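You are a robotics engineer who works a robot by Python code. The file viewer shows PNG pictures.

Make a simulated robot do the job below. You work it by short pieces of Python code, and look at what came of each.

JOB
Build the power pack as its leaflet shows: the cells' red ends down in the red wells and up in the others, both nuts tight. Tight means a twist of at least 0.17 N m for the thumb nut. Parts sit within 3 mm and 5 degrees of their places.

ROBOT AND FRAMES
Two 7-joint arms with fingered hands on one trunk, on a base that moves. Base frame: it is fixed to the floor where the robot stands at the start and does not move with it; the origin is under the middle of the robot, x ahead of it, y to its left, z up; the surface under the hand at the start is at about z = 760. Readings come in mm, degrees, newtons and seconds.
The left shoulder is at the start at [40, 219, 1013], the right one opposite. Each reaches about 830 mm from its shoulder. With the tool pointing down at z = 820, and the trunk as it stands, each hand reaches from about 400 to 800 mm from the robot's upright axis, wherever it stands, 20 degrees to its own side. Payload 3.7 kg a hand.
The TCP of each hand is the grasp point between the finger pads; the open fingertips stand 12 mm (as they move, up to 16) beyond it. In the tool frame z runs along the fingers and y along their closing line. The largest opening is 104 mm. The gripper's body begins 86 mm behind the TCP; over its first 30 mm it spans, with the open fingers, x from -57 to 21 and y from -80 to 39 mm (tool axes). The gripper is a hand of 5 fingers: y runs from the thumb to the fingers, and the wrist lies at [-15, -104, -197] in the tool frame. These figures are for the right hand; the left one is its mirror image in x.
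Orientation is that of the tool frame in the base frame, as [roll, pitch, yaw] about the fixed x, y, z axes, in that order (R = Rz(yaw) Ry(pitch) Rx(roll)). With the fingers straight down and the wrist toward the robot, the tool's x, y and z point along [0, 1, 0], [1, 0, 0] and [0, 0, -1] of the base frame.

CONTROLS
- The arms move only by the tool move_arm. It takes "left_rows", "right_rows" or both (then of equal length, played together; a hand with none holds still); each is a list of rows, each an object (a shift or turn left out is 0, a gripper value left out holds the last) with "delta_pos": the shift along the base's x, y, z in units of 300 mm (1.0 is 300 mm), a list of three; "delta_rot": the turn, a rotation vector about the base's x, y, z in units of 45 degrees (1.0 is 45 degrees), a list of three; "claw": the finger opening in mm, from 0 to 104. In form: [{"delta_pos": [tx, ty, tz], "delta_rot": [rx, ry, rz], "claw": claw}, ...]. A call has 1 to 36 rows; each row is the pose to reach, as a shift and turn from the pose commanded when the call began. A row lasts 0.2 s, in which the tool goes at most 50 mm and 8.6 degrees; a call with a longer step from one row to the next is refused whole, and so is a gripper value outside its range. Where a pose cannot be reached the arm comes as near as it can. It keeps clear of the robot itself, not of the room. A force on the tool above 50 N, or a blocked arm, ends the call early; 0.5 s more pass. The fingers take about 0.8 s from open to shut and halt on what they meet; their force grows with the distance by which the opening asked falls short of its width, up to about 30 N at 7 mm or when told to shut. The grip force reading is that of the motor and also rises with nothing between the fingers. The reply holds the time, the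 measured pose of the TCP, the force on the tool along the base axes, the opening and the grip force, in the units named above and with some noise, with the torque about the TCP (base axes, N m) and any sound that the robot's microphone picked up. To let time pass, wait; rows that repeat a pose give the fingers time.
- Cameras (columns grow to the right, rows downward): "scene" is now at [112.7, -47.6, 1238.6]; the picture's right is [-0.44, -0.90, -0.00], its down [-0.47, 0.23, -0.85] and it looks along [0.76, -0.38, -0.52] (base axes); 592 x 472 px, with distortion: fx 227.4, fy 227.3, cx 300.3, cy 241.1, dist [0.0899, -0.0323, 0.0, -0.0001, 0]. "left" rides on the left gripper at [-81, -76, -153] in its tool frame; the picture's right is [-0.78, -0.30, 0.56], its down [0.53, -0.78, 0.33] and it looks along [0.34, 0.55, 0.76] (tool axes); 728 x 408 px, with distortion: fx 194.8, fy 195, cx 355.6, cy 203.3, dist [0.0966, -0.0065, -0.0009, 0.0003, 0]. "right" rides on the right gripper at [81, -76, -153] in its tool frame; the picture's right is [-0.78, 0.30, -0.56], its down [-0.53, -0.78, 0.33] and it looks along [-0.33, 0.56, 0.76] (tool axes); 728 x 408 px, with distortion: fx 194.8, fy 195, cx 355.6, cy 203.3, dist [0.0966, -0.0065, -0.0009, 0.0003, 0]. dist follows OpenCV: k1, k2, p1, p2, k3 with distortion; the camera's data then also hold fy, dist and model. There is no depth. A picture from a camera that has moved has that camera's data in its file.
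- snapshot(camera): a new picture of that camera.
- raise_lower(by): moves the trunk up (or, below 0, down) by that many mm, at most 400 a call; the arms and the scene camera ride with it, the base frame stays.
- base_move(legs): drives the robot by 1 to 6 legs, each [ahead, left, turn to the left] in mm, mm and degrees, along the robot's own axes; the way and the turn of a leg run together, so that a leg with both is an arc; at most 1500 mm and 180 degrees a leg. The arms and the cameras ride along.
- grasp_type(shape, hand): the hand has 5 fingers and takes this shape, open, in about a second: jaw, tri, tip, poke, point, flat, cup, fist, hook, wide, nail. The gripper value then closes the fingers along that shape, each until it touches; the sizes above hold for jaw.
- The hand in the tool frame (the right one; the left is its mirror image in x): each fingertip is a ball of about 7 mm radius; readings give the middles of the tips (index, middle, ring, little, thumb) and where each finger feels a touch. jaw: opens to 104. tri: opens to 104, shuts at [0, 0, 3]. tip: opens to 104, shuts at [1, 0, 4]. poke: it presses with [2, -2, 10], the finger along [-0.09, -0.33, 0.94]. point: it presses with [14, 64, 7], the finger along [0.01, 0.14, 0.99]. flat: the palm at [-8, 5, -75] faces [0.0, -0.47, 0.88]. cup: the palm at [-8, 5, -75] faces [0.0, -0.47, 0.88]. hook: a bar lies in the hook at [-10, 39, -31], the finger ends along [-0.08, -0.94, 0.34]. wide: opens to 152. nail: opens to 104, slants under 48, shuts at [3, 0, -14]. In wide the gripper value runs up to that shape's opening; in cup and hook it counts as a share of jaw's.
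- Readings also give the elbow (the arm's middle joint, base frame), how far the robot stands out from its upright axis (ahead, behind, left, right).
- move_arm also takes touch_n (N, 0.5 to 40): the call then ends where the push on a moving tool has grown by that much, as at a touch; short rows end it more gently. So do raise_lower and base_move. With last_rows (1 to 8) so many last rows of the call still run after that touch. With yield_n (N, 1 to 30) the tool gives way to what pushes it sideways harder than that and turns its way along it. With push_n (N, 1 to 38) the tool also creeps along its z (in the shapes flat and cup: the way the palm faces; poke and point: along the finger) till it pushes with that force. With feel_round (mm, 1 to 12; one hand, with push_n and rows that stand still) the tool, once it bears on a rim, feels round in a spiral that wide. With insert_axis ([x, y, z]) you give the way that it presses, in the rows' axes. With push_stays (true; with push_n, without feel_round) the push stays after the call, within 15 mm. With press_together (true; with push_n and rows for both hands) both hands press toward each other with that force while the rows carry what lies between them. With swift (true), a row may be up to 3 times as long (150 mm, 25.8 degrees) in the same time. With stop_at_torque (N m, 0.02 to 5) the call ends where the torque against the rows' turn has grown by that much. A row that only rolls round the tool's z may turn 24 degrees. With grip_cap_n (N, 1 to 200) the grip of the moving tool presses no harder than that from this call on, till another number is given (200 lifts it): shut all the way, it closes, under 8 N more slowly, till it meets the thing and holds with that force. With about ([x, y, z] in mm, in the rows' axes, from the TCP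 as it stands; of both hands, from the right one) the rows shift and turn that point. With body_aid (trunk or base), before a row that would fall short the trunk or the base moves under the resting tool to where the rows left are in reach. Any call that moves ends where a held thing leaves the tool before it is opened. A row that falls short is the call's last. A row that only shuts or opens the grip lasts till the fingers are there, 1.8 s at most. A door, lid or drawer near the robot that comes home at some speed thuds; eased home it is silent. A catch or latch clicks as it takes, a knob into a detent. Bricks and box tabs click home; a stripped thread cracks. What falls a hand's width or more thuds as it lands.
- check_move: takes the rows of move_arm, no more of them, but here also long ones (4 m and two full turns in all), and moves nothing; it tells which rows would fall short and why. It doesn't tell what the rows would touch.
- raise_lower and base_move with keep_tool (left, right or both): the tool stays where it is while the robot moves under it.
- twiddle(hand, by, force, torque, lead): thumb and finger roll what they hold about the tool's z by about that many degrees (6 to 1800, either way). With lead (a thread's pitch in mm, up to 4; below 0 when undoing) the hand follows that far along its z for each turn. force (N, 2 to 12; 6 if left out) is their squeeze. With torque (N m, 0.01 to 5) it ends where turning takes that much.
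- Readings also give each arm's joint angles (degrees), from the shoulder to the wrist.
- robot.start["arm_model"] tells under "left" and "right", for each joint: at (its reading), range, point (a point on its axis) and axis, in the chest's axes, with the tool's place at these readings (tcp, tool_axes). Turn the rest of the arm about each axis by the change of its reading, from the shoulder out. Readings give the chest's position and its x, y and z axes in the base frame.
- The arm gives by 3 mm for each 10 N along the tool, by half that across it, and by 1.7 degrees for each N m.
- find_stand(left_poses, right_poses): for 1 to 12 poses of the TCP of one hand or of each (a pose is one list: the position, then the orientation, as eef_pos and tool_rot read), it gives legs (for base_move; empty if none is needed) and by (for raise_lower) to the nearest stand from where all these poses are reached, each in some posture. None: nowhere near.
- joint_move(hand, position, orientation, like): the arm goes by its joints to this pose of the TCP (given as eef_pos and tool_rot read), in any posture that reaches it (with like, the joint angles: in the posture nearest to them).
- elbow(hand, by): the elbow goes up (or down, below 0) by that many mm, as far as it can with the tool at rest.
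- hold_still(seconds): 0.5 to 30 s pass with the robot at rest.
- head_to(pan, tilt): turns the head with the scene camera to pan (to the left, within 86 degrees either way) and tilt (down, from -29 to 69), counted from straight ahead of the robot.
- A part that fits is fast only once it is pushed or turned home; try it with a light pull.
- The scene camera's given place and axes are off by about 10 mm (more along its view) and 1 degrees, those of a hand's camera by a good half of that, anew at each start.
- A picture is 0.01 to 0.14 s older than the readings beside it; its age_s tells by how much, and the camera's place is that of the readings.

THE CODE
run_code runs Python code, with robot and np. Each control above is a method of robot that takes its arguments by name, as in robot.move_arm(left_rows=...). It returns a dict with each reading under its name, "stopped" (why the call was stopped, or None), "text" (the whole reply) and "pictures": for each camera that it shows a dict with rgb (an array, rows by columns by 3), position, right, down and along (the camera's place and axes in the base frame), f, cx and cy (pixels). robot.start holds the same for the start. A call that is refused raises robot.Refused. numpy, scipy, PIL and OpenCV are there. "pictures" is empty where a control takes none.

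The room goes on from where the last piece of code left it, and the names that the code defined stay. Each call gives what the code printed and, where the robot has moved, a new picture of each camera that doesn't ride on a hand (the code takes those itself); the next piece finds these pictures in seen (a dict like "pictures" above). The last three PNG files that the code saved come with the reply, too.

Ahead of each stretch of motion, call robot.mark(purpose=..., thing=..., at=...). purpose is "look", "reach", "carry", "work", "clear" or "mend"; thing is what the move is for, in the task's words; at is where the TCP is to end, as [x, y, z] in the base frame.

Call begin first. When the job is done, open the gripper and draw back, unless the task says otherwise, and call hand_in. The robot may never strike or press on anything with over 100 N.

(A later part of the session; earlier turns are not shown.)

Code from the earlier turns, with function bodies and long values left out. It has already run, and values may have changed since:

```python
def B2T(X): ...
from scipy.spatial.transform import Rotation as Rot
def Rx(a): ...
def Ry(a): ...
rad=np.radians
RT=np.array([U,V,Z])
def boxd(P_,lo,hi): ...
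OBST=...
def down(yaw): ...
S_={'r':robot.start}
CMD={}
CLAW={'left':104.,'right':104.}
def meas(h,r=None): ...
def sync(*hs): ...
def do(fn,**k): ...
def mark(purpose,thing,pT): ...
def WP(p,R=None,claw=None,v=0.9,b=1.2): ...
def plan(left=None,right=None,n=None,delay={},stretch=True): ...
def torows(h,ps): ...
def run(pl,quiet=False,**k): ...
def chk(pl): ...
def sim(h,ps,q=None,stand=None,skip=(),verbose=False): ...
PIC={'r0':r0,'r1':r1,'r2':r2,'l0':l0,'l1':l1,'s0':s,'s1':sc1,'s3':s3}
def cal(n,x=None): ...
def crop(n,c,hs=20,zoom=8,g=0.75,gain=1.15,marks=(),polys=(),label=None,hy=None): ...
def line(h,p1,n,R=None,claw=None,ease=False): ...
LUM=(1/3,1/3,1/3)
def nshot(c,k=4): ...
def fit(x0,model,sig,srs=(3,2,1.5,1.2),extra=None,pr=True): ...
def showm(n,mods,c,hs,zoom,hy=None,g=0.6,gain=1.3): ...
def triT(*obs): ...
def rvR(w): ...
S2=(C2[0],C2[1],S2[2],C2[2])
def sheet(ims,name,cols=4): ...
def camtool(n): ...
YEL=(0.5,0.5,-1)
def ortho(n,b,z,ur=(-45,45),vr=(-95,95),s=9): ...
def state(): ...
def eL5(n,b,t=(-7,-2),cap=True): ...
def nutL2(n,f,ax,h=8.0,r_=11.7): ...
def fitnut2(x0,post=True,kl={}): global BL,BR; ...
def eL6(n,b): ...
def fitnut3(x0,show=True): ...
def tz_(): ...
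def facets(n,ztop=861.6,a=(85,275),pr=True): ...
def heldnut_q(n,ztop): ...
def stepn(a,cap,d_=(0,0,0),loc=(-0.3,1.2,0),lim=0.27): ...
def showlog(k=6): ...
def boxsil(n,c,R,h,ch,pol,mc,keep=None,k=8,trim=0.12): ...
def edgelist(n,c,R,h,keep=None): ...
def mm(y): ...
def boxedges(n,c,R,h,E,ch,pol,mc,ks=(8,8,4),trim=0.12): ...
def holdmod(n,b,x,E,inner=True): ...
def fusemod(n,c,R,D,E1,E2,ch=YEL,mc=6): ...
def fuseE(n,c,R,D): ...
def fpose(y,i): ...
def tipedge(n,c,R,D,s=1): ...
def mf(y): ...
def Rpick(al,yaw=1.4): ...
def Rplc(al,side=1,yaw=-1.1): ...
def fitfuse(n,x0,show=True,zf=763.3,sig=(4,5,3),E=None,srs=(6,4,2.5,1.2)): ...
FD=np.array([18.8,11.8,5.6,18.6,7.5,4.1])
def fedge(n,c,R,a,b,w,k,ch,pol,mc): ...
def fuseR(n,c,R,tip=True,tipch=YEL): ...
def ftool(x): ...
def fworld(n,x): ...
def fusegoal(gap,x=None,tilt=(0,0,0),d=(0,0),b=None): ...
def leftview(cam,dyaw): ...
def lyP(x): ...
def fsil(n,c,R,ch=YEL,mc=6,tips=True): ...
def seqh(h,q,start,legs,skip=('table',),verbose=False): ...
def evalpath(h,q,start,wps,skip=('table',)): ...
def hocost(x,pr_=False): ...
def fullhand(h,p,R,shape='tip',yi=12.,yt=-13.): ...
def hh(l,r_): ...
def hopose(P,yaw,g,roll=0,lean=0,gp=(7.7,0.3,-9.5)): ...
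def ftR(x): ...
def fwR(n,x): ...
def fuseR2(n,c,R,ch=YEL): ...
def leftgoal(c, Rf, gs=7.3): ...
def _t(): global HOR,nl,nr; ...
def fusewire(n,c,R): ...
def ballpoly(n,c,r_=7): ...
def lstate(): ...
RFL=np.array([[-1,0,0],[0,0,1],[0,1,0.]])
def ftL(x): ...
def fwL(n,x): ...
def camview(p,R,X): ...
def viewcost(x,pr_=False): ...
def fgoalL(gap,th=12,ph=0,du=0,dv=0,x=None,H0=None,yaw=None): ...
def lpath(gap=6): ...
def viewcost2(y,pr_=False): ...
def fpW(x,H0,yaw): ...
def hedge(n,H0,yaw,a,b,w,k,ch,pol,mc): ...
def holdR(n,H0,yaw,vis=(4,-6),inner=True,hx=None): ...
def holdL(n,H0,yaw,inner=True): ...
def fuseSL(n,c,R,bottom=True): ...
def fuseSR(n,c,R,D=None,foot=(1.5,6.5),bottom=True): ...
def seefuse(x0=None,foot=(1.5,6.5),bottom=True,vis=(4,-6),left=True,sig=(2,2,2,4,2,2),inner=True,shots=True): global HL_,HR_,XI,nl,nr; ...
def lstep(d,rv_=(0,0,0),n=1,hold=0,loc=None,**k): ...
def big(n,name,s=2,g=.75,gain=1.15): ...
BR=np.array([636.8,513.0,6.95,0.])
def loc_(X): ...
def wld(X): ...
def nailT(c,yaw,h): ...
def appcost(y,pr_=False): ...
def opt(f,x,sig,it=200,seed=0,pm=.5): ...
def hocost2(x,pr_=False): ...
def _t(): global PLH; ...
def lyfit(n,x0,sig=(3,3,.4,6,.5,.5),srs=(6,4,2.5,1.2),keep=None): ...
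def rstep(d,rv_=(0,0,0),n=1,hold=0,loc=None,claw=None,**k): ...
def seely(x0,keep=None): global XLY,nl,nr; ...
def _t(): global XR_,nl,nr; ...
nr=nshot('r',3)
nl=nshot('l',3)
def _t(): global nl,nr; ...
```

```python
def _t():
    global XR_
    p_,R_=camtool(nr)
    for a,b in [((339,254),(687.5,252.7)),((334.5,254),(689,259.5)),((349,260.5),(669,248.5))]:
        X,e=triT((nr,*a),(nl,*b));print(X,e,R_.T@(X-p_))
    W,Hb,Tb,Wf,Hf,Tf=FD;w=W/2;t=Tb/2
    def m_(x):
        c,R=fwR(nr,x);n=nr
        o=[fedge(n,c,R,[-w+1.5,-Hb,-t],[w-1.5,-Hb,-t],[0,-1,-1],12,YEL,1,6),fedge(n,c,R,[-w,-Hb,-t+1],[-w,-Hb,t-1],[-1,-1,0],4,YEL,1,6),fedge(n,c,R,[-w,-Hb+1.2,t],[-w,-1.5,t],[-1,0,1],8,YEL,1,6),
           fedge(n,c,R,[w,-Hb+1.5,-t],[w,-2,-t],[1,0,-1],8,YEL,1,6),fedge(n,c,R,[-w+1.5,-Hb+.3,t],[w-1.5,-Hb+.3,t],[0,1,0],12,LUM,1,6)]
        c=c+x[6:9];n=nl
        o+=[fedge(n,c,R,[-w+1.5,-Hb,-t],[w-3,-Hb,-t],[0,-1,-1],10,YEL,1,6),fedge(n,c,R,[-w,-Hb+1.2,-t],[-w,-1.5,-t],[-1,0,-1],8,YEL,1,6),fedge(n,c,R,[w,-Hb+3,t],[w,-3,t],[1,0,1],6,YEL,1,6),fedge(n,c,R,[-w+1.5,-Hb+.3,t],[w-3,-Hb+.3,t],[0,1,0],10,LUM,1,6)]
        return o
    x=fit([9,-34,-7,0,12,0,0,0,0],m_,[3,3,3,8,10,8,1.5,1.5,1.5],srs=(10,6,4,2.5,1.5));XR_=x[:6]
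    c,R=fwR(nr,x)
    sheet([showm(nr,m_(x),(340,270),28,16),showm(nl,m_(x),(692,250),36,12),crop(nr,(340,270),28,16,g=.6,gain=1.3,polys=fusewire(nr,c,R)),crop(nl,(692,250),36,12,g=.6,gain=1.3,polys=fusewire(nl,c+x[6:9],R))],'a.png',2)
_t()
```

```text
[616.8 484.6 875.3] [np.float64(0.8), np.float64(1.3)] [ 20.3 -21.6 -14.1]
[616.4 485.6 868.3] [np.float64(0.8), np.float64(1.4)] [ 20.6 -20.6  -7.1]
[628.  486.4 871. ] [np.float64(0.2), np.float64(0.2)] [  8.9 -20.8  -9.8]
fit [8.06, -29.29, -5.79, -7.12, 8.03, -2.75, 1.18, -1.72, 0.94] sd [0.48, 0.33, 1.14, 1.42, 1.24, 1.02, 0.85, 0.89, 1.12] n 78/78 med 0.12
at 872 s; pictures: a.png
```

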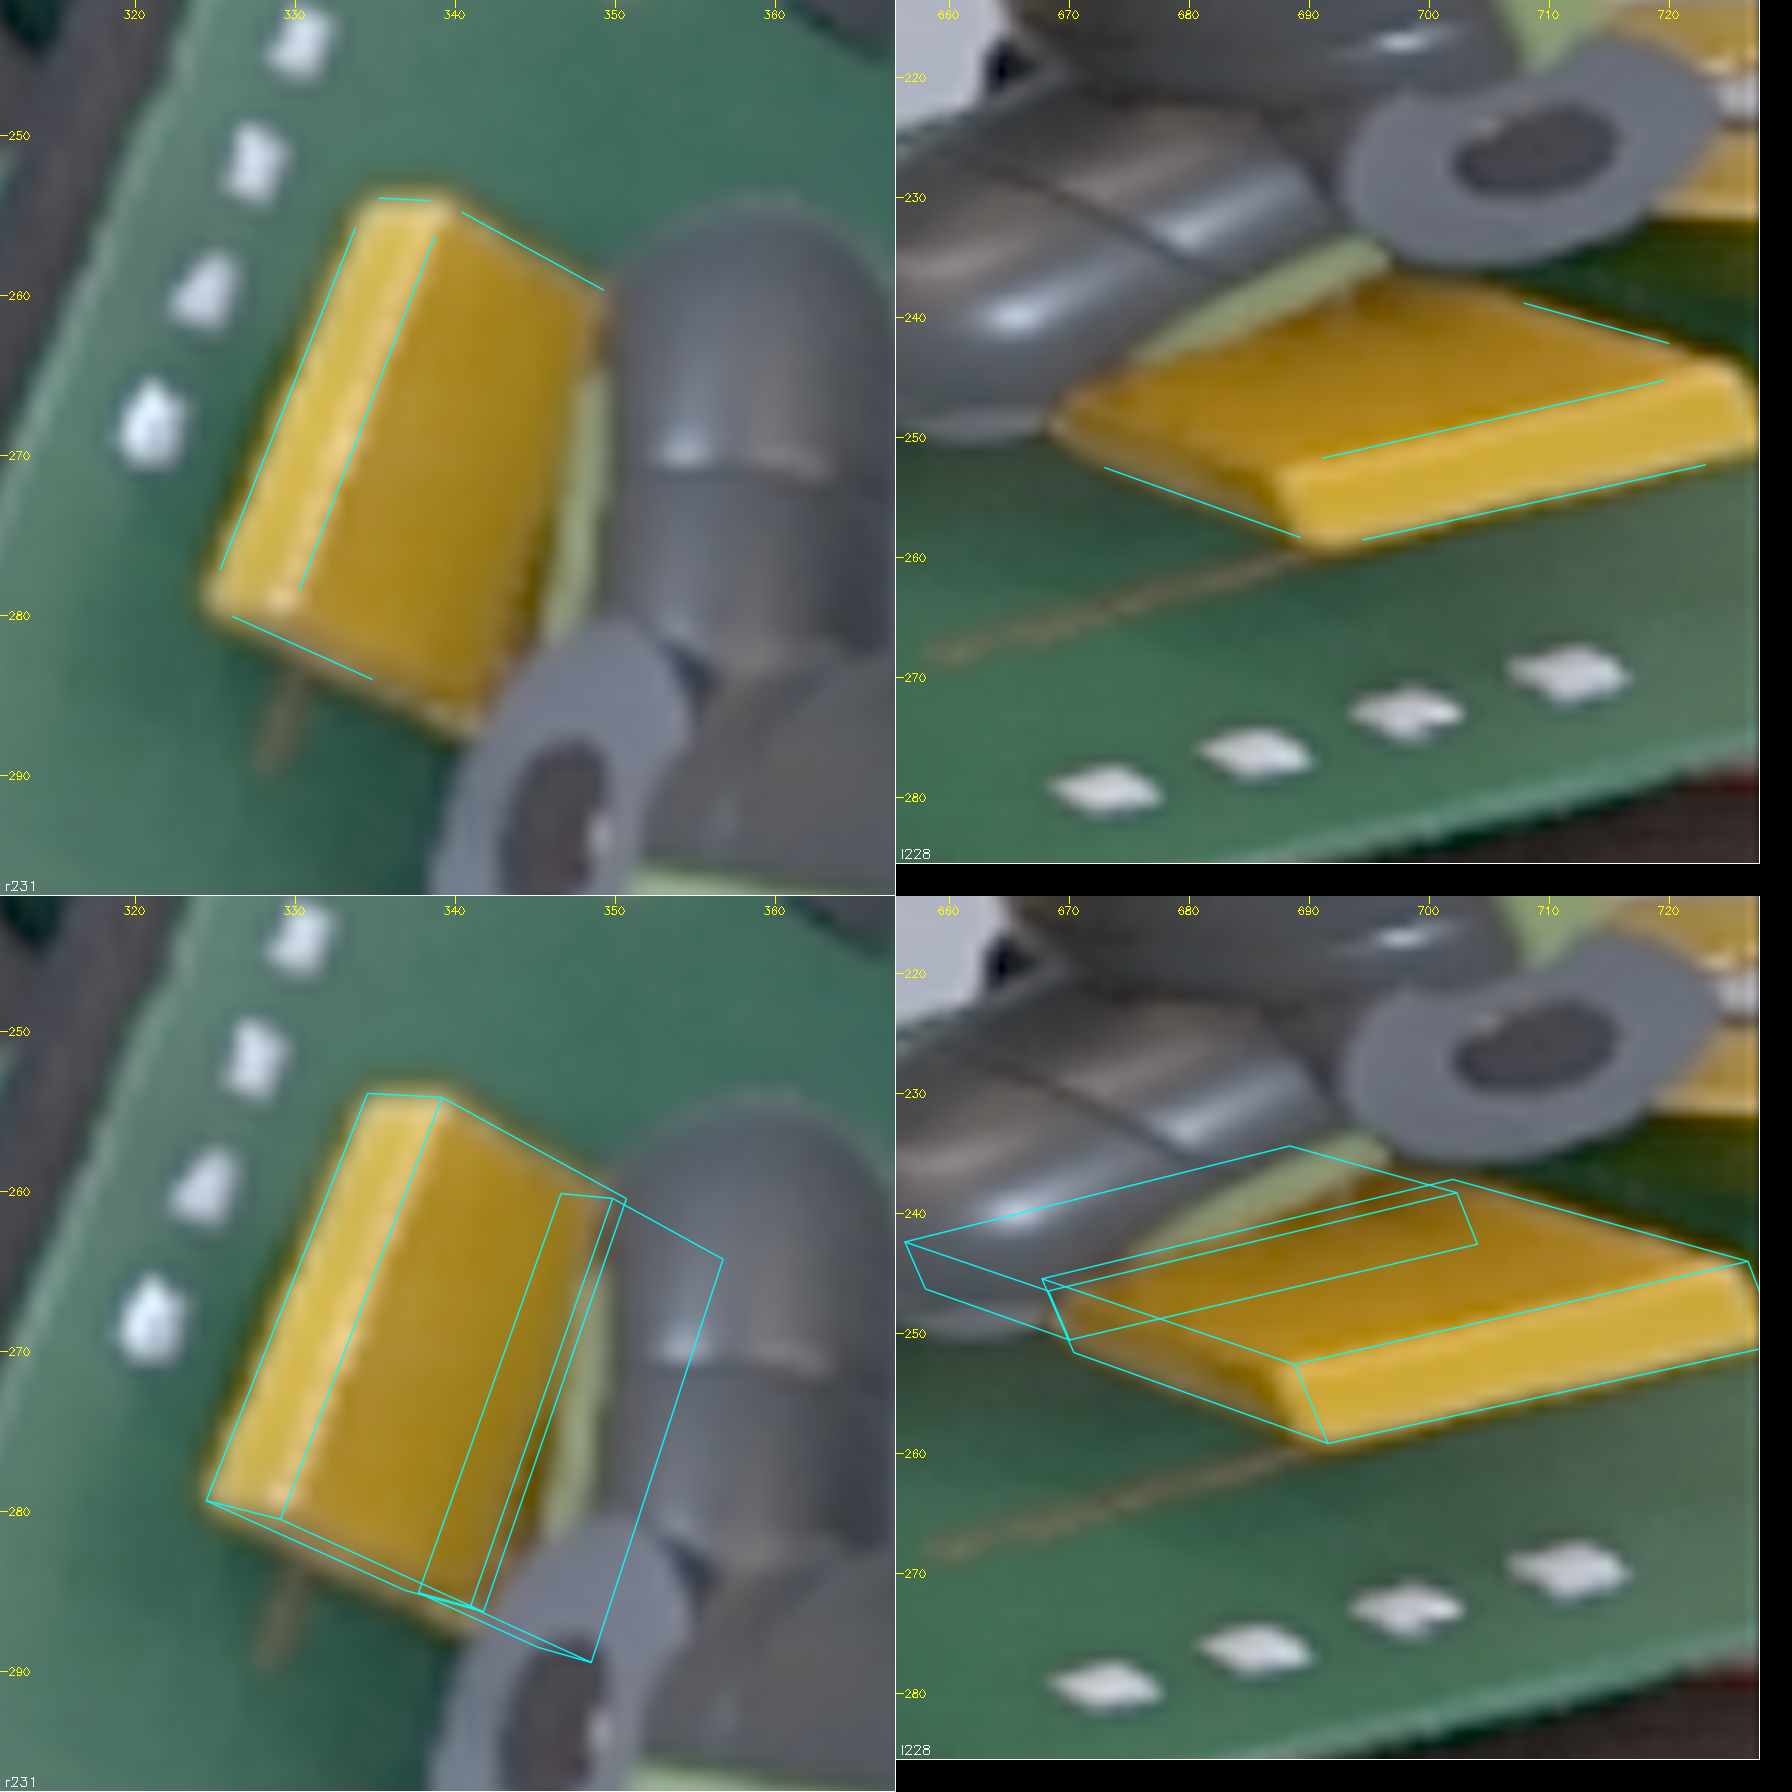

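```python
def thumbcaps(p,R):
    N,Pp,rr=fullhand('right',p,R,'nail',20.5,-21.9);keep=[i for i,n in enumerate(N) if n not in('ttip','tpro')];N=[N[i] for i in keep];Pp=list(Pp[keep]);rr=list(rr[keep])
    for nme,a,b,r_ in [('ttip',(2.4,-22,-15.8),(2.4,-44,-16.5),7.8),('thub',(1,-45,-16.5),(4,-45,-16.5),9.5),('tpro',(2.4,-45,-16.5),(3,-48,-55),9.5)]:
        for t in np.linspace(0,1,10): N.append(nme);Pp.append(p+R@(np.array(a)+(np.array(b)-np.array(a))*t));rr.append(r_)
    return N,np.array(Pp),np.array(rr)
def _t():
    global PLH,HOR
    xr=np.array([8.3,-29.5,-6.6,-7,8,-2.8]);c,Rf=ftR(xr);gp=c+Rf@[0,-8.7,0];print(gp)
    Rr__=down(95)@Ry(rad(44))@Rx(rad(4));P=np.array([545,470,905.]);pr=P-Rr__@gp;pl,Rl__=leftgoal(pr+Rr__@c,Rr__@Rf,8.7);HOR=(pr,Rr__,pl,Rl__);zl=Rl__[:,2];print(pr,pl,Rl__.round(2))
    p,R=CMD['right']
    PLH=plan(left=[WP(pl-zl*60,Rl__),WP(pl-zl*10,Rl__,v=.45)],right=[WP(p+[-10,0,16],None,v=.6,b=.5),WP(pr,Rr__,v=.8)],delay={'left':4},stretch=False)
    print([hh(fullhand('left',a[0],a[1],yi=15,yt=-16.5),thumbcaps(b[0],b[1]))[0] for a,b in zip(PLH['left'],PLH['right'])])
    for yi,yt in ((15,-16.5),(11,-13),(6.5,-9.5)): print(hh(fullhand('left',pl,Rl__,yi=yi,yt=yt),thumbcaps(pr,Rr__)))
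    print('obst',[round(min((boxd(Hh[1],*OBST[k])-Hh[2]).min() for k in('cover','handle','pack','bin'))) for Hh in [thumbcaps(b[0],b[1]) for b in PLH['right']]+[fullhand('left',pl,Rl__)]])
    sim('left',PLH['left'],None,S2,('table',));sim('right',PLH['right'],None,S2,('table','pack'));chk(PLH)
_t()
```

```text
[ 16.9 -30.   -7.8]
[547.7 499.7 886.2] [543.4 470.2 908.1] [[-0.1  0.8  0.6]
 [ 1.   0.   0.1]
 [ 0.1  0.6 -0.8]]
[153.7, 148.7, 147.6, 146.9, 137.3, 114.0, 83.9, 56.5, 44.2, 53.8, 36.0, 16.1, 7.9]
(-1.5, 'itip', 'ttip')
(-2.5, 'itip', 'ttip')
(-2.1, 'itip', 'ttip')
obst [17, 24, 25, 26, 27, 29, 27, 22, 20, 20, 20, 20, 20, 33]
 sim left 13 rows: clr 50 bin7 @12 lim 21@9 err 0.0 dq 8 end [28, 19, -69, 113, -22, -49, 53] phi 42
 sim right 13 rows: clr 91 cover14 @8 lim 44@8 err 0.1 dq 8 end [59, 32, -72, 65, 120, -69, -26] phi 75
13 rows; every row is in reach
at 872 s; pictures: scene
```

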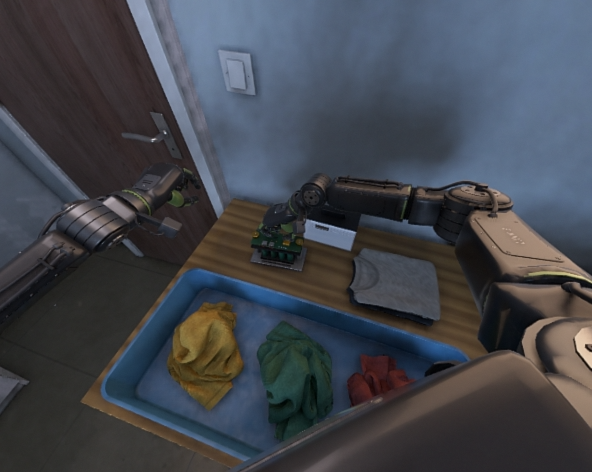

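```python
def leftgoal2(c,Rf,gs):
    Rt_=rvR([8,0,3])@RFL;Rl__=Rf@Rt_.T;return c+Rf@[0,-gs,0]-Rl__@[-0.45,-1.65,4.0],Rl__
def _t():
    global PLH,HOR,nr,nl
    xr=np.array([8.3,-29.5,-6.6,-7,8,-2.8]);c,Rf=ftR(xr);gp=c+Rf@[0,-8.3,0]
    Rr__=down(95)@Ry(rad(47))@Rx(rad(4));P=np.array([545,470,908.]);pr=P-Rr__@gp;pl,Rl__=leftgoal2(pr+Rr__@c,Rr__@Rf,8.3);HOR=(pr,Rr__,pl,Rl__);zl=(Rr__@Rf)[:,1];print(pr,pl,Rl__.round(2))
    p,R=CMD['right']
    PLH=plan(left=[WP(pl-zl*60,Rl__),WP(pl-zl*11,Rl__,v=.45)],right=[WP(p+[-10,0,16],None,v=.6,b=.5),WP(pr,Rr__,v=.8)],delay={'left':4},stretch=False)
    d=[hh(fullhand('left',a[0],a[1],yi=15,yt=-16.5),thumbcaps(b[0],b[1]))[0] for a,b in zip(PLH['left'],PLH['right'])];print(d)
    ob=[round(min((boxd(Hh[1],*OBST[k])-Hh[2]).min() for k in('cover','handle','pack','bin'))) for Hh in [thumbcaps(b[0],b[1]) for b in PLH['right']]+[fullhand('left',pl,Rl__)]];print(ob)
    a=evalpath('left',S_['r']['left_joint angles'],CMD['left'],[WP(pl-zl*60,Rl__),WP(pl,Rl__)]);b=evalpath('right',S_['r']['right_joint angles'],CMD['right'],[WP(p+[-10,0,16]),WP(pr,Rr__)],('table','pack'))
    print(a['clr'],a['m'],b['clr'],b['m'])
    txt=robot.check_move(**{h+'_rows':torows(h,ps) for h,ps in PLH.items()})['text'].split('\n')[0];print(txt)
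    if 'every row' not in txt or min(d)<5 or min(ob)<15 or min(a['clr'],b['clr'])<25: return
    mark('mend','fuse',pr)
    run(PLH);state()
    nr=nshot('r',3);nl=nshot('l',3)
    sheet([crop(nr,(338,268),45,10,g=.6,gain=1.3),crop(nl,(372,238),45,10,g=.6,gain=1.3)],'a.png',2)
_t()
```

```text
[546.5 499.6 889.2] [543.5 470.1 912.1] [[-0.1  0.7  0.7]
 [ 1.   0.1  0.1]
 [ 0.   0.7 -0.7]]
[153.2, 148.6, 147.4, 146.7, 137.2, 114.4, 84.5, 59.3, 47.5, 56.5, 38.5, 18.0, 11.1]
[18, 25, 26, 27, 28, 31, 27, 22, 20, 20, 20, 20, 20, 31]
34.16153070421713 21.44599004450265 87.66251831942455 41.87847005488666
every row is in reach
t 875.0 chest [ 144.7  264.5 1220.3] hd 39.9 ["left joints allow a turn about the tool's z of: [160.0, -50.0]", "right joints allow a turn about the tool's z of: [150.0, -40.0]"]
  left [537.4 468.9 917.3] err [ 0.2 -0.2 -3.8] [ 0.   0.1 -0.2] F [-0.3 -0.1  1. ] w 15.1 g 0.1 | q [21, 18, -65, 113, -32, -44, 56] phi 35 clr 36 bin7
  right [548.1 499.6 889.9] err [ 1.6 -0.   0.7] [-0.1 -0.   0.3] F [-0.  -0.9  0.1] w 28.9 g 0.0 | q [58, 32, -71, 64, 122, -71, -27] phi 75 clr 41 pack15
yaw 98.2 p [548.1 499.6 889.9] w 28.9 g 0.0 F [ 0.1 -0.9  0.1] T -0.00 -0.00 [0.014] I [  2.   20.5 -14.2] M [ -9.1  -4.4 -47.9] T [  2.4 -21.9 -15.8] None
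at 875 s; pictures: scene, a.png
```

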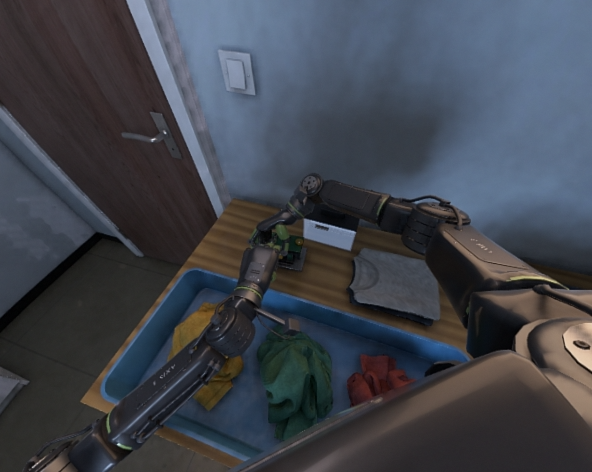

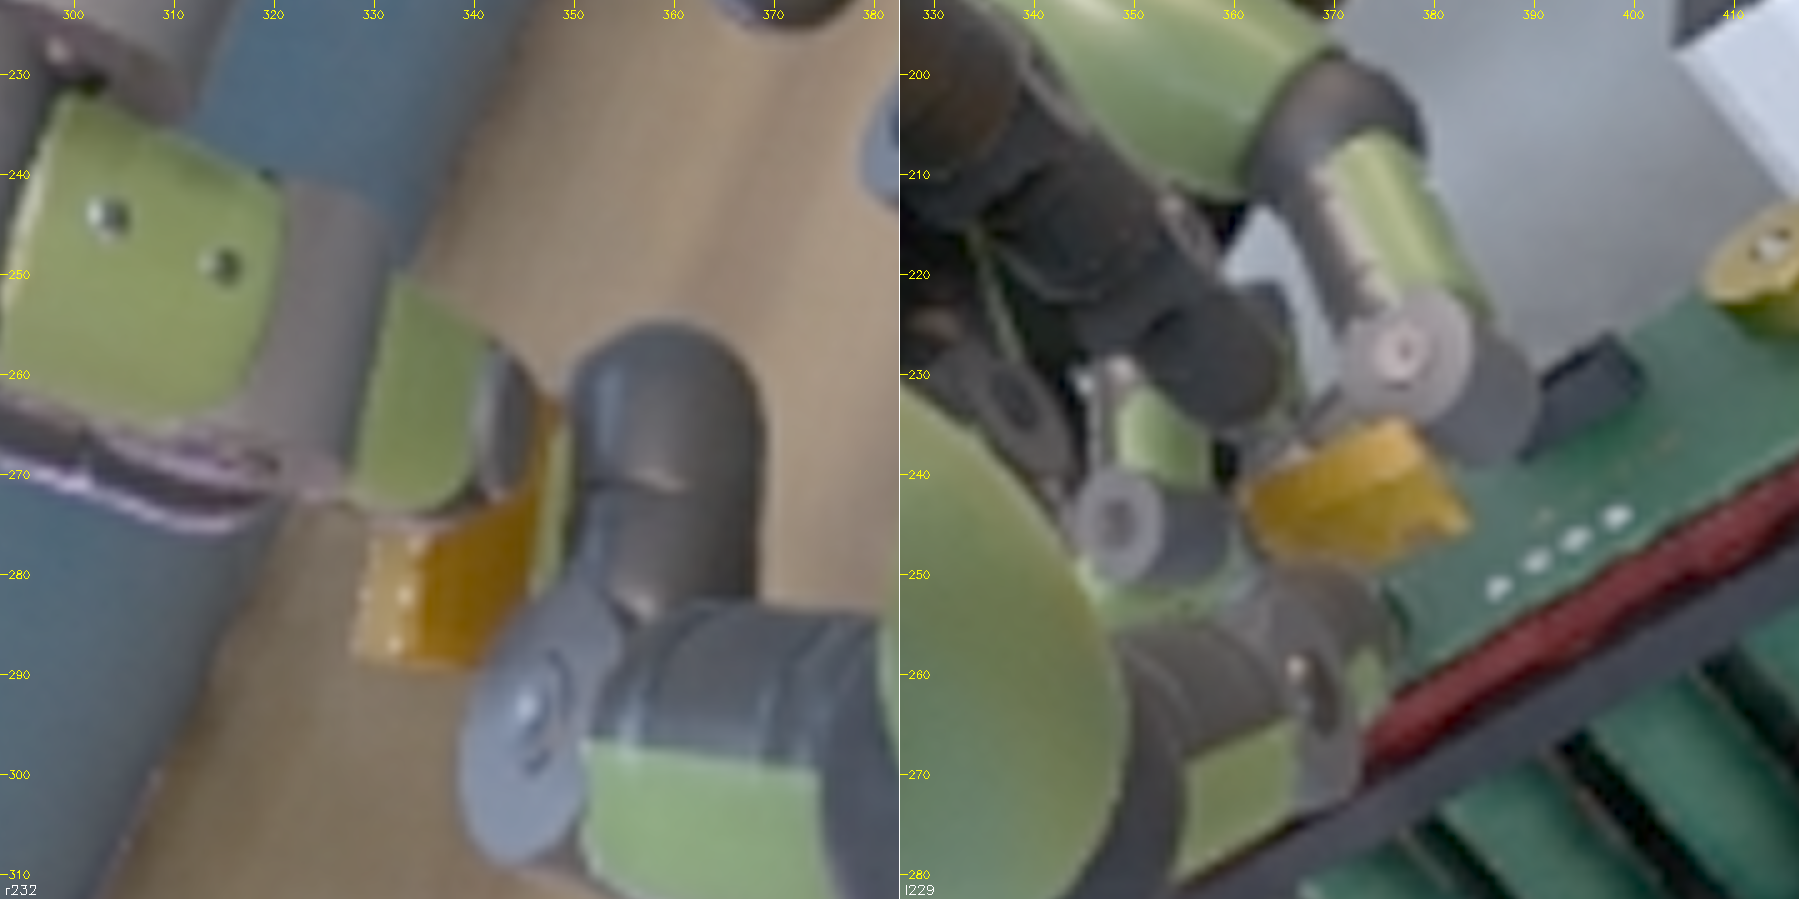

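```python
def _t():
    global XR_
    W,Hb,Tb,Wf,Hf,Tf=FD;w=W/2;t=Tb/2;r=S_['r']
    def m_(x):
        c,R=fwR(nr,x);n=nr
        o=[fedge(n,c,R,[1.5,-Hb,-t],[w-1.5,-Hb,-t],[0,-1,-1],8,YEL,1,5),fedge(n,c,R,[w,-Hb,-t+1],[w,-Hb,t-1],[1,0,0],4,YEL,1,5),fedge(n,c,R,[w,-Hb+1,t],[w,-Hb+5,t],[1,0,0],5,YEL,1,5),fedge(n,c,R,[1.5,-Hb+.3,t],[w-1.5,-Hb+.3,t],[0,1,0],8,(0,0,1),1,5)]
        c=c+x[6:9];n=nl
        o+=[fedge(n,c,R,[-w+3,-Hb,t],[w-1.2,-Hb,t],[0,-1,1],10,YEL,1,6),fedge(n,c,R,[w,-Hb+1.5,t],[w,-1,t],[1,0,1],6,YEL,1,6),fedge(n,c,R,[-w,-Hb,-t+1],[-w,-Hb,t-1],[-1,-1,0],4,YEL,1,6),
            fedge(n,c,R,[-w,-Hb+1,-t],[-w,-Hb+5,-t],[-1,0,-1],4,YEL,1,6),fedge(n,c,R,[Wf/2,2,Tf/2],[Wf/2,Hf-1,Tf/2],[1,0,1],4,YEL,1,6),fedge(n,c,R,[Wf/2,Hf,-Tf/2],[Wf/2-2,Hf,-Tf/2],[0,1,-1],3,YEL,1,5),fedge(n,c,R,[1.2,Hf,-Tf/2],[-1.2,Hf,-Tf/2],[0,1,-1],3,YEL,1,5)]
        return o
    x=fit([7.5,-31,-6.6,-7,8,-15,0,0,0],m_,[3,3,1.5,6,8,10,1.5,1.5,1.5],srs=(7,5,3,2,1.3));XR_=x[:6]
    c,Rf=fwR(nr,x);pl,Rl__=meas('left');pr,Rr__=meas('right');ft=np.array(r['left_fingertips']);fr=np.array(r['right_fingertips'])
    print('grip pt in left tool (right cam)',Rl__.T@(c+Rf@[0,-8.3,0]-pl),'(left cam)',Rl__.T@(c+x[6:9]+Rf@[0,-8.3,0]-pl),'rot',Rot.from_matrix(Rl__.T@Rf@RFL.T).as_rotvec(degrees=True))
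    ims=[showm(nr,m_(x),(340,275),30,15),showm(nl,m_(x),(370,240),30,15)]
    for n,cc,d in ((nr,(340,275),0),(nl,(370,240),x[6:9])):
        ims.append(crop(n,cc,30,15,g=.6,gain=1.3,polys=fusewire(n,c+d,Rf)+[ballpoly(n,pl+Rl__@ft[i]) for i in (0,4)]+[ballpoly(n,pr+Rr__@fr[4]+d)]))
    sheet(ims,'a.png',2)
_t()
```

```text
fit [6.0, -30.61, -6.52, -3.65, 3.52, -19.06, 1.57, -0.45, -0.99] sd [0.51, 0.28, 0.99, 1.63, 0.98, 1.3, 1.21, 0.72, 1.11] n 59/59 med 0.14
grip pt in left tool (right cam) [-3.3 -1.1 14.1] (left cam) [-4.  -0.6 15.8] rot [ 4.1 16.6 -0.8]
at 875 s; pictures: a.png
```

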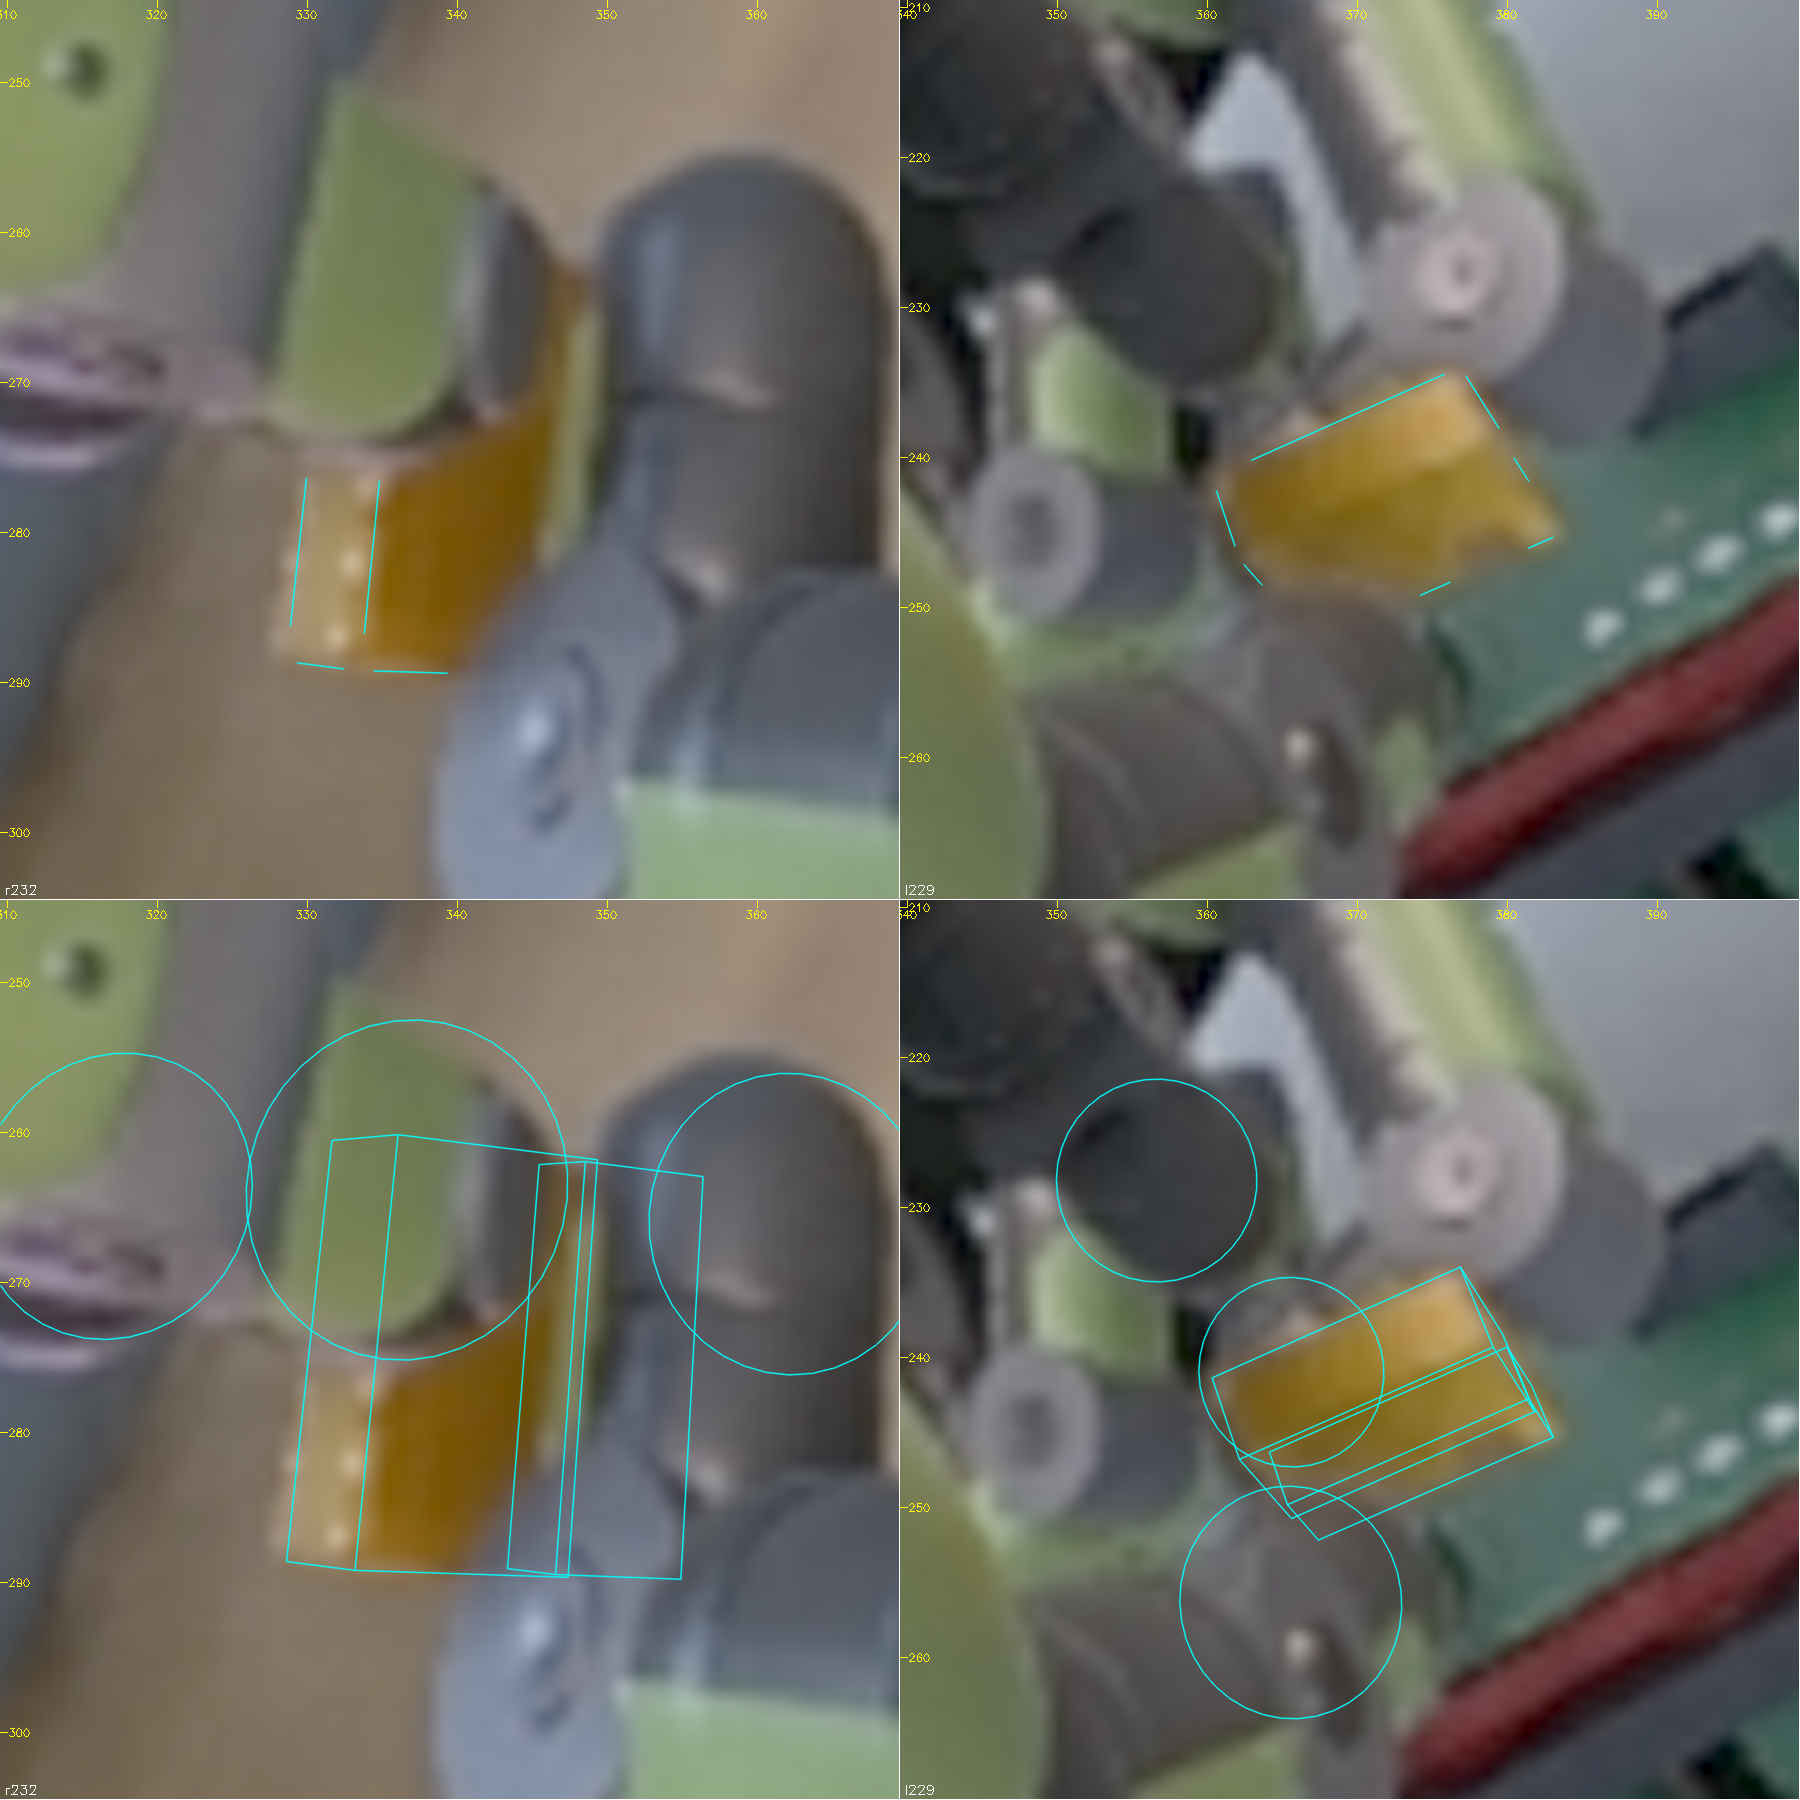

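```python
def _t():
    global nr,nl,ZLW
    pl,Rl__=meas('left');p,R=CMD['left'];Rf=Rl__@rvR([4.1,16.6,-0.8])@RFL;gp=p+Rl__@[-3.7,-0.8,15.0]
    g,Rg__=leftgoal2(gp+Rf@[0,8.3,0],Rf,8.3);zl=Rf[:,1];ZLW=zl
    ps=line('left',g-zl*6,3,Rg__,claw=11.)['left'];sim('left',ps,None,S2,('table',))
    ob=min((boxd(Hh[1],*OBST[k])-Hh[2]).min() for k in('pack','bin') for Hh in [fullhand('left',g,Rg__)]);print('ob',ob)
    if ob<15: return
    mark('reach','fuse',g);run({'left':ps},quiet=True,grip_cap_n=7);lstate()
    nr=nshot('r',2);nl=nshot('l',2)
    sheet([crop(nr,(338,272),30,15,g=.6,gain=1.3),crop(nl,(368,240),30,15,g=.6,gain=1.3)],'a.png',2)
_t()
```

```text
sim left 3 rows: clr 14 bin7 @2 lim 31@2 err 0.0 dq 9 end [15, 8, -66, 106, -57, -54, 57] phi 21
ob 27.323770871128907
L t 876.1 p [540.7 461.8 915. ] w 11.8 g 0.0 F(world) [-0.2  0.1 -0.2] T [-0.014, -0.017, 0.01] I [-1.5 11.4  3.3] T [ -0.2 -12.8   3.5] None
at 876 s; pictures: scene, a.png
```

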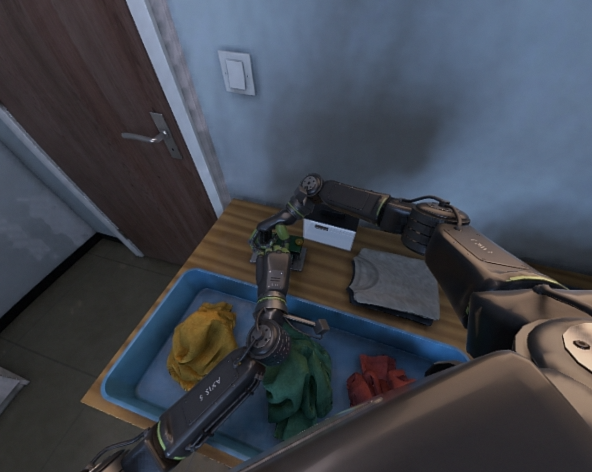

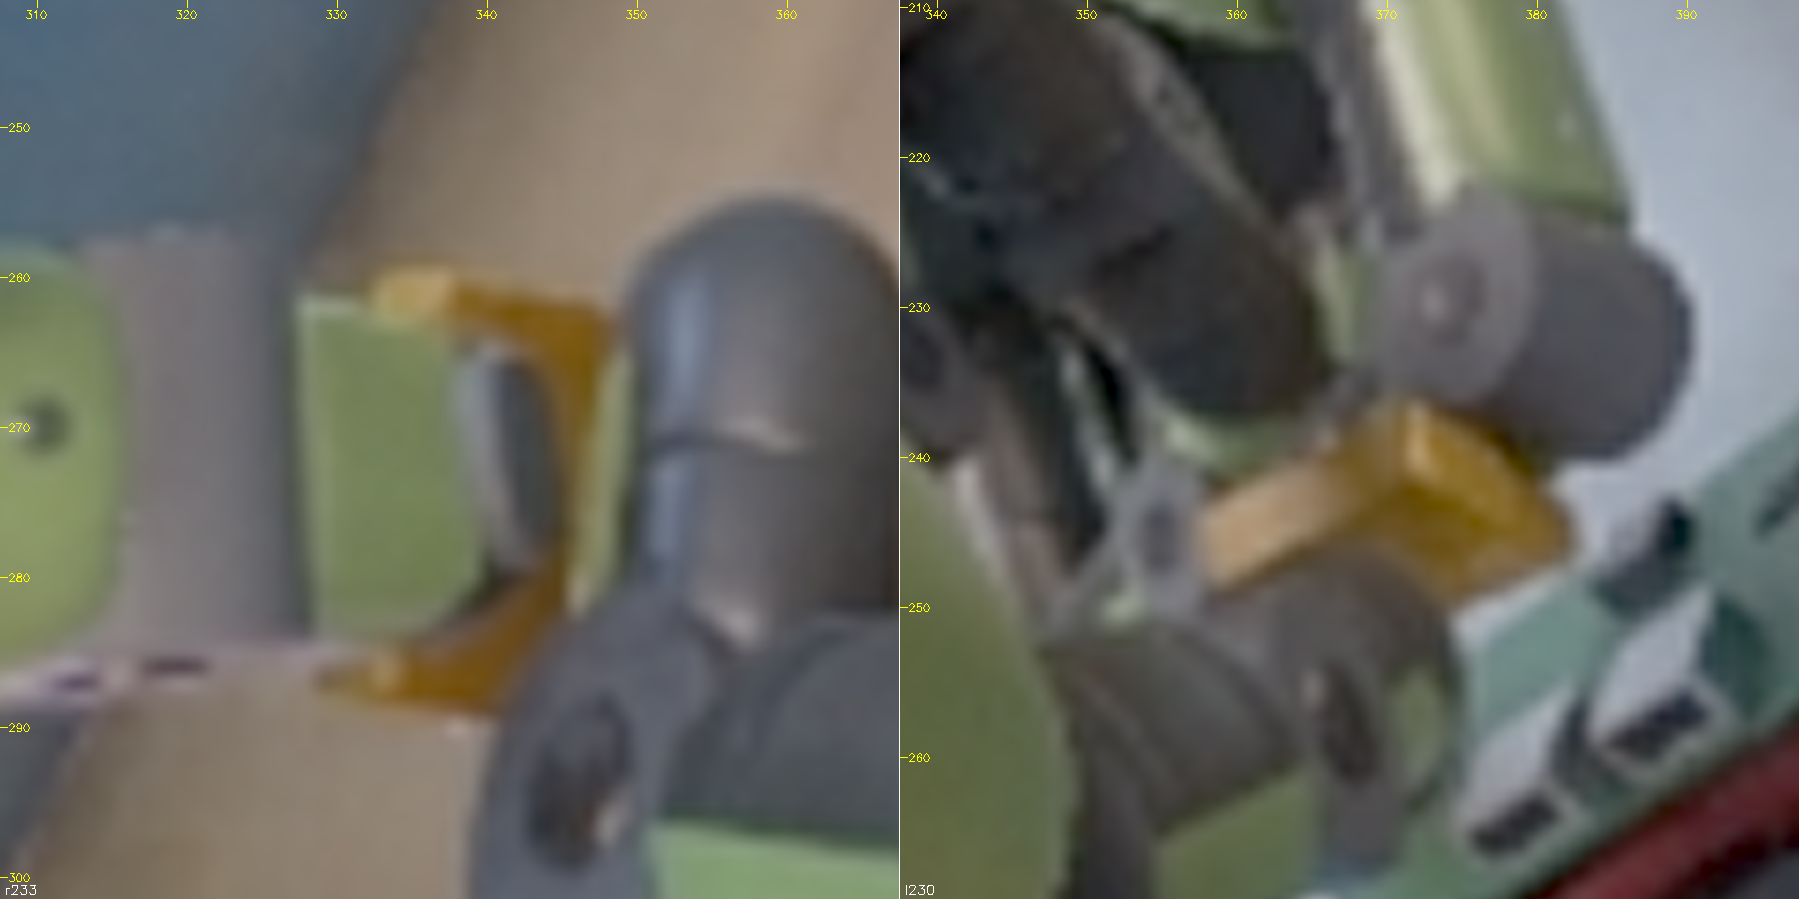

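```python
def headL(n,c,R):
    W,Hb,Tb,Wf,Hf,Tf=FD;w=W/2;t=Tb/2
    return [fedge(n,c,R,[-w+2,-Hb,t],[w-1.2,-Hb,t],[0,-1,1],10,YEL,1,6),fedge(n,c,R,[w,-Hb+1.5,t],[w,-1,t],[1,0,1],6,YEL,1,6),fedge(n,c,R,[-w,-Hb,-t+1],[-w,-Hb,t-1],[-1,-1,0],4,YEL,1,6),
            fedge(n,c,R,[Wf/2,Hf,-Tf/2+.7],[Wf/2,Hf,Tf/2-.7],[1,1,0],4,YEL,1,5),fedge(n,c,R,[Wf/2-.5,Hf,-Tf/2],[Wf/2-2.2,Hf,-Tf/2],[0,1,-1],3,YEL,1,5)]
CTL={}
def camtoolL(n):
    c=cal(n);Rcm=RT@np.array([c[a] for a in ('right','down','along')]).T;pc=B2T(c['position'])
    if not CTL:
        A_=[];B_=[]
        for k in [k for k in PIC if k[0]=='l' and 'read' in PIC[k]][-60:]:
            ck=cal(k);Rk_=RT@np.array([ck[a] for a in ('right','down','along')]).T;p_,R_=meas('left',PIC[k]['read']);A_.append(R_.T@(B2T(ck['position'])-p_));B_.append(R_.T@Rk_)
        CTL['p']=np.median(A_,0);CTL['R']=Rot.from_matrix(np.array(B_)).mean().as_matrix()
    R_=Rcm@CTL['R'].T;return pc-R_@CTL['p'],R_
def fwL2(n,x): p_,R_=camtoolL(n);c,Rf=ftL(x);return p_+R_@c,R_@Rf
def fitheadL(n,x0,sig=(.7,2,3,3,3,3),keep=(0,1,2,3,4)):
    m_=lambda x:[e for i,e in enumerate(headL(n,*fwL2(n,x))) if i in keep];x=fit(x0,m_,sig,srs=(4,3,2,1.2));c,Rf=ftL(x);print(n,'head top',c+Rf@[0,-11.8,0]);return x,showm(n,m_(x),(368,240),22,14)
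def _t():
    ims=[]
    for n,x0 in (('l209',[-1.5,-2,10.5,1,0,3]),('l210',[-1.5,-2,10.5,4,0,3]),(nl,[-1,-4,17,7,0,3])): ims.append(fitheadL(n,x0)[1])
    sheet(ims,'a.png',3)
_t()
```

```text
fit [-1.59, -3.2, 12.82, 0.87, -1.62, 3.9] sd [0.56, 0.65, 1.31, 1.51, 1.76, 2.02] n 26/27 med 0.1
l209 head top [-1.3 -3.   1. ]
fit [-1.62, -3.47, 13.04, 2.6, -1.42, 2.6] sd [0.58, 0.7, 1.47, 1.46, 1.81, 2.21] n 21/27 med 0.11
l210 head top [-1.3 -2.9  1.3]
fit [-0.87, -3.8, 19.78, 5.93, 0.39, 3.02] sd [0.55, 0.62, 1.37, 1.5, 1.73, 1.83] n 27/27 med 0.15
l230 head top [-1.  -2.6  8. ]
at 876 s; pictures: a.png
```

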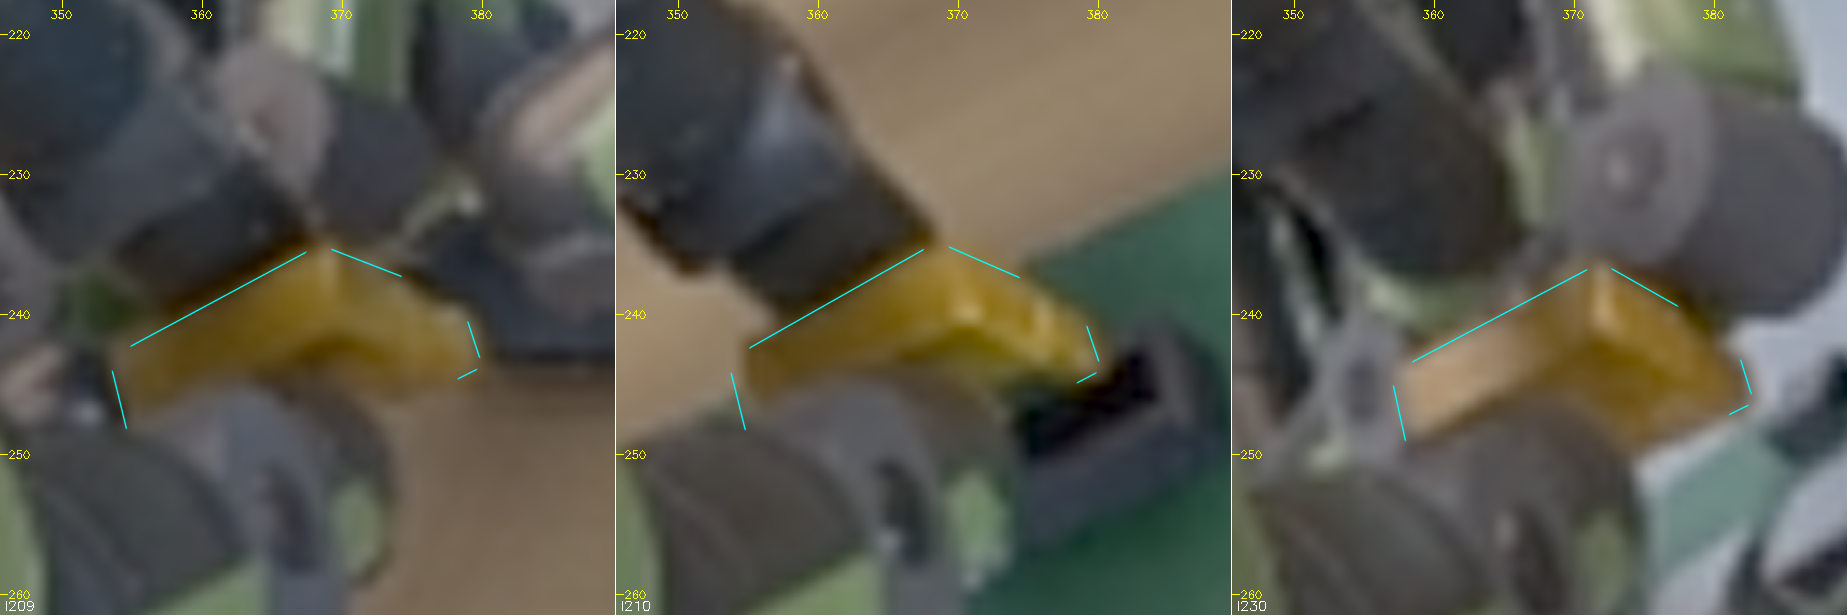

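```python
def _t():
    global nr,nl
    lstep(ZLW*7.5,n=4,touch_n=3.5,loc=[0,0,0])
    nl=nshot('l',2);x,im=fitheadL(nl,[-1,-3.5,14,6,0,3])
    c,Rf=ftL(x);ht=(c+Rf@[0,-11.8,0])[2]
    if ht<3.8:
        r=do('move_arm',left_rows=[{'claw':0.}],grip_cap_n=7);CLAW['left']=0.;lstate();state()
    nr=nshot('r',2);nl=nshot('l',2);x,im2=fitheadL(nl,x)
    sheet([im,im2,crop(nr,(342,272),22,14,g=.6,gain=1.3)],'a.png',3)
_t()
```

```text
L t 877.4 p [546.9 466.2 911.4] w 11.8 g 0.0 F(world) [-0.4  0.7 -0.6] T [-0.017, 0.014, -0.01] I [-1.5 11.4  3.3] T [ -0.2 -12.8   3.5] None 
fit [-0.71, -3.73, 15.04, 7.2, 0.14, 2.7] sd [0.54, 0.59, 1.24, 1.48, 1.67, 1.8] n 27/27 med 0.08
l231 head top [-0.8 -2.3  3.3]
L t 878.5 p [546.9 466.7 911.2] w 7.3 g 6.7 F(world) [-0.3  0.3  0.6] T [-0.013, 0.005, -0.01] I [-1.1  9.1  2.9] T [ 0.3 -7.7  2.7] [[-0.5, 4.8, 2.7], None, None, None, [-0.3, -3.2, 4.0]] 
yaw 98.2 p [546.4 499.9 889.1] w 28.0 g 0.0 F [ 0.1 -0.2 -0.7] T -0.02 0.01 [-0.007] I [  2.   20.5 -14.2] M [ -9.1  -4.4 -47.9] T [  2.4 -21.9 -15.8] [None, None, None, None, [4.0, -24.9, -12.8]] 
fit [-0.99, -2.32, 14.04, 9.49, -0.36, -0.13] sd [0.53, 0.61, 1.24, 1.65, 1.67, 2.05] n 27/27 med 0.14
l232 head top [-0.9 -0.4  2.4]
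at 878 s; pictures: scene, a.png
```

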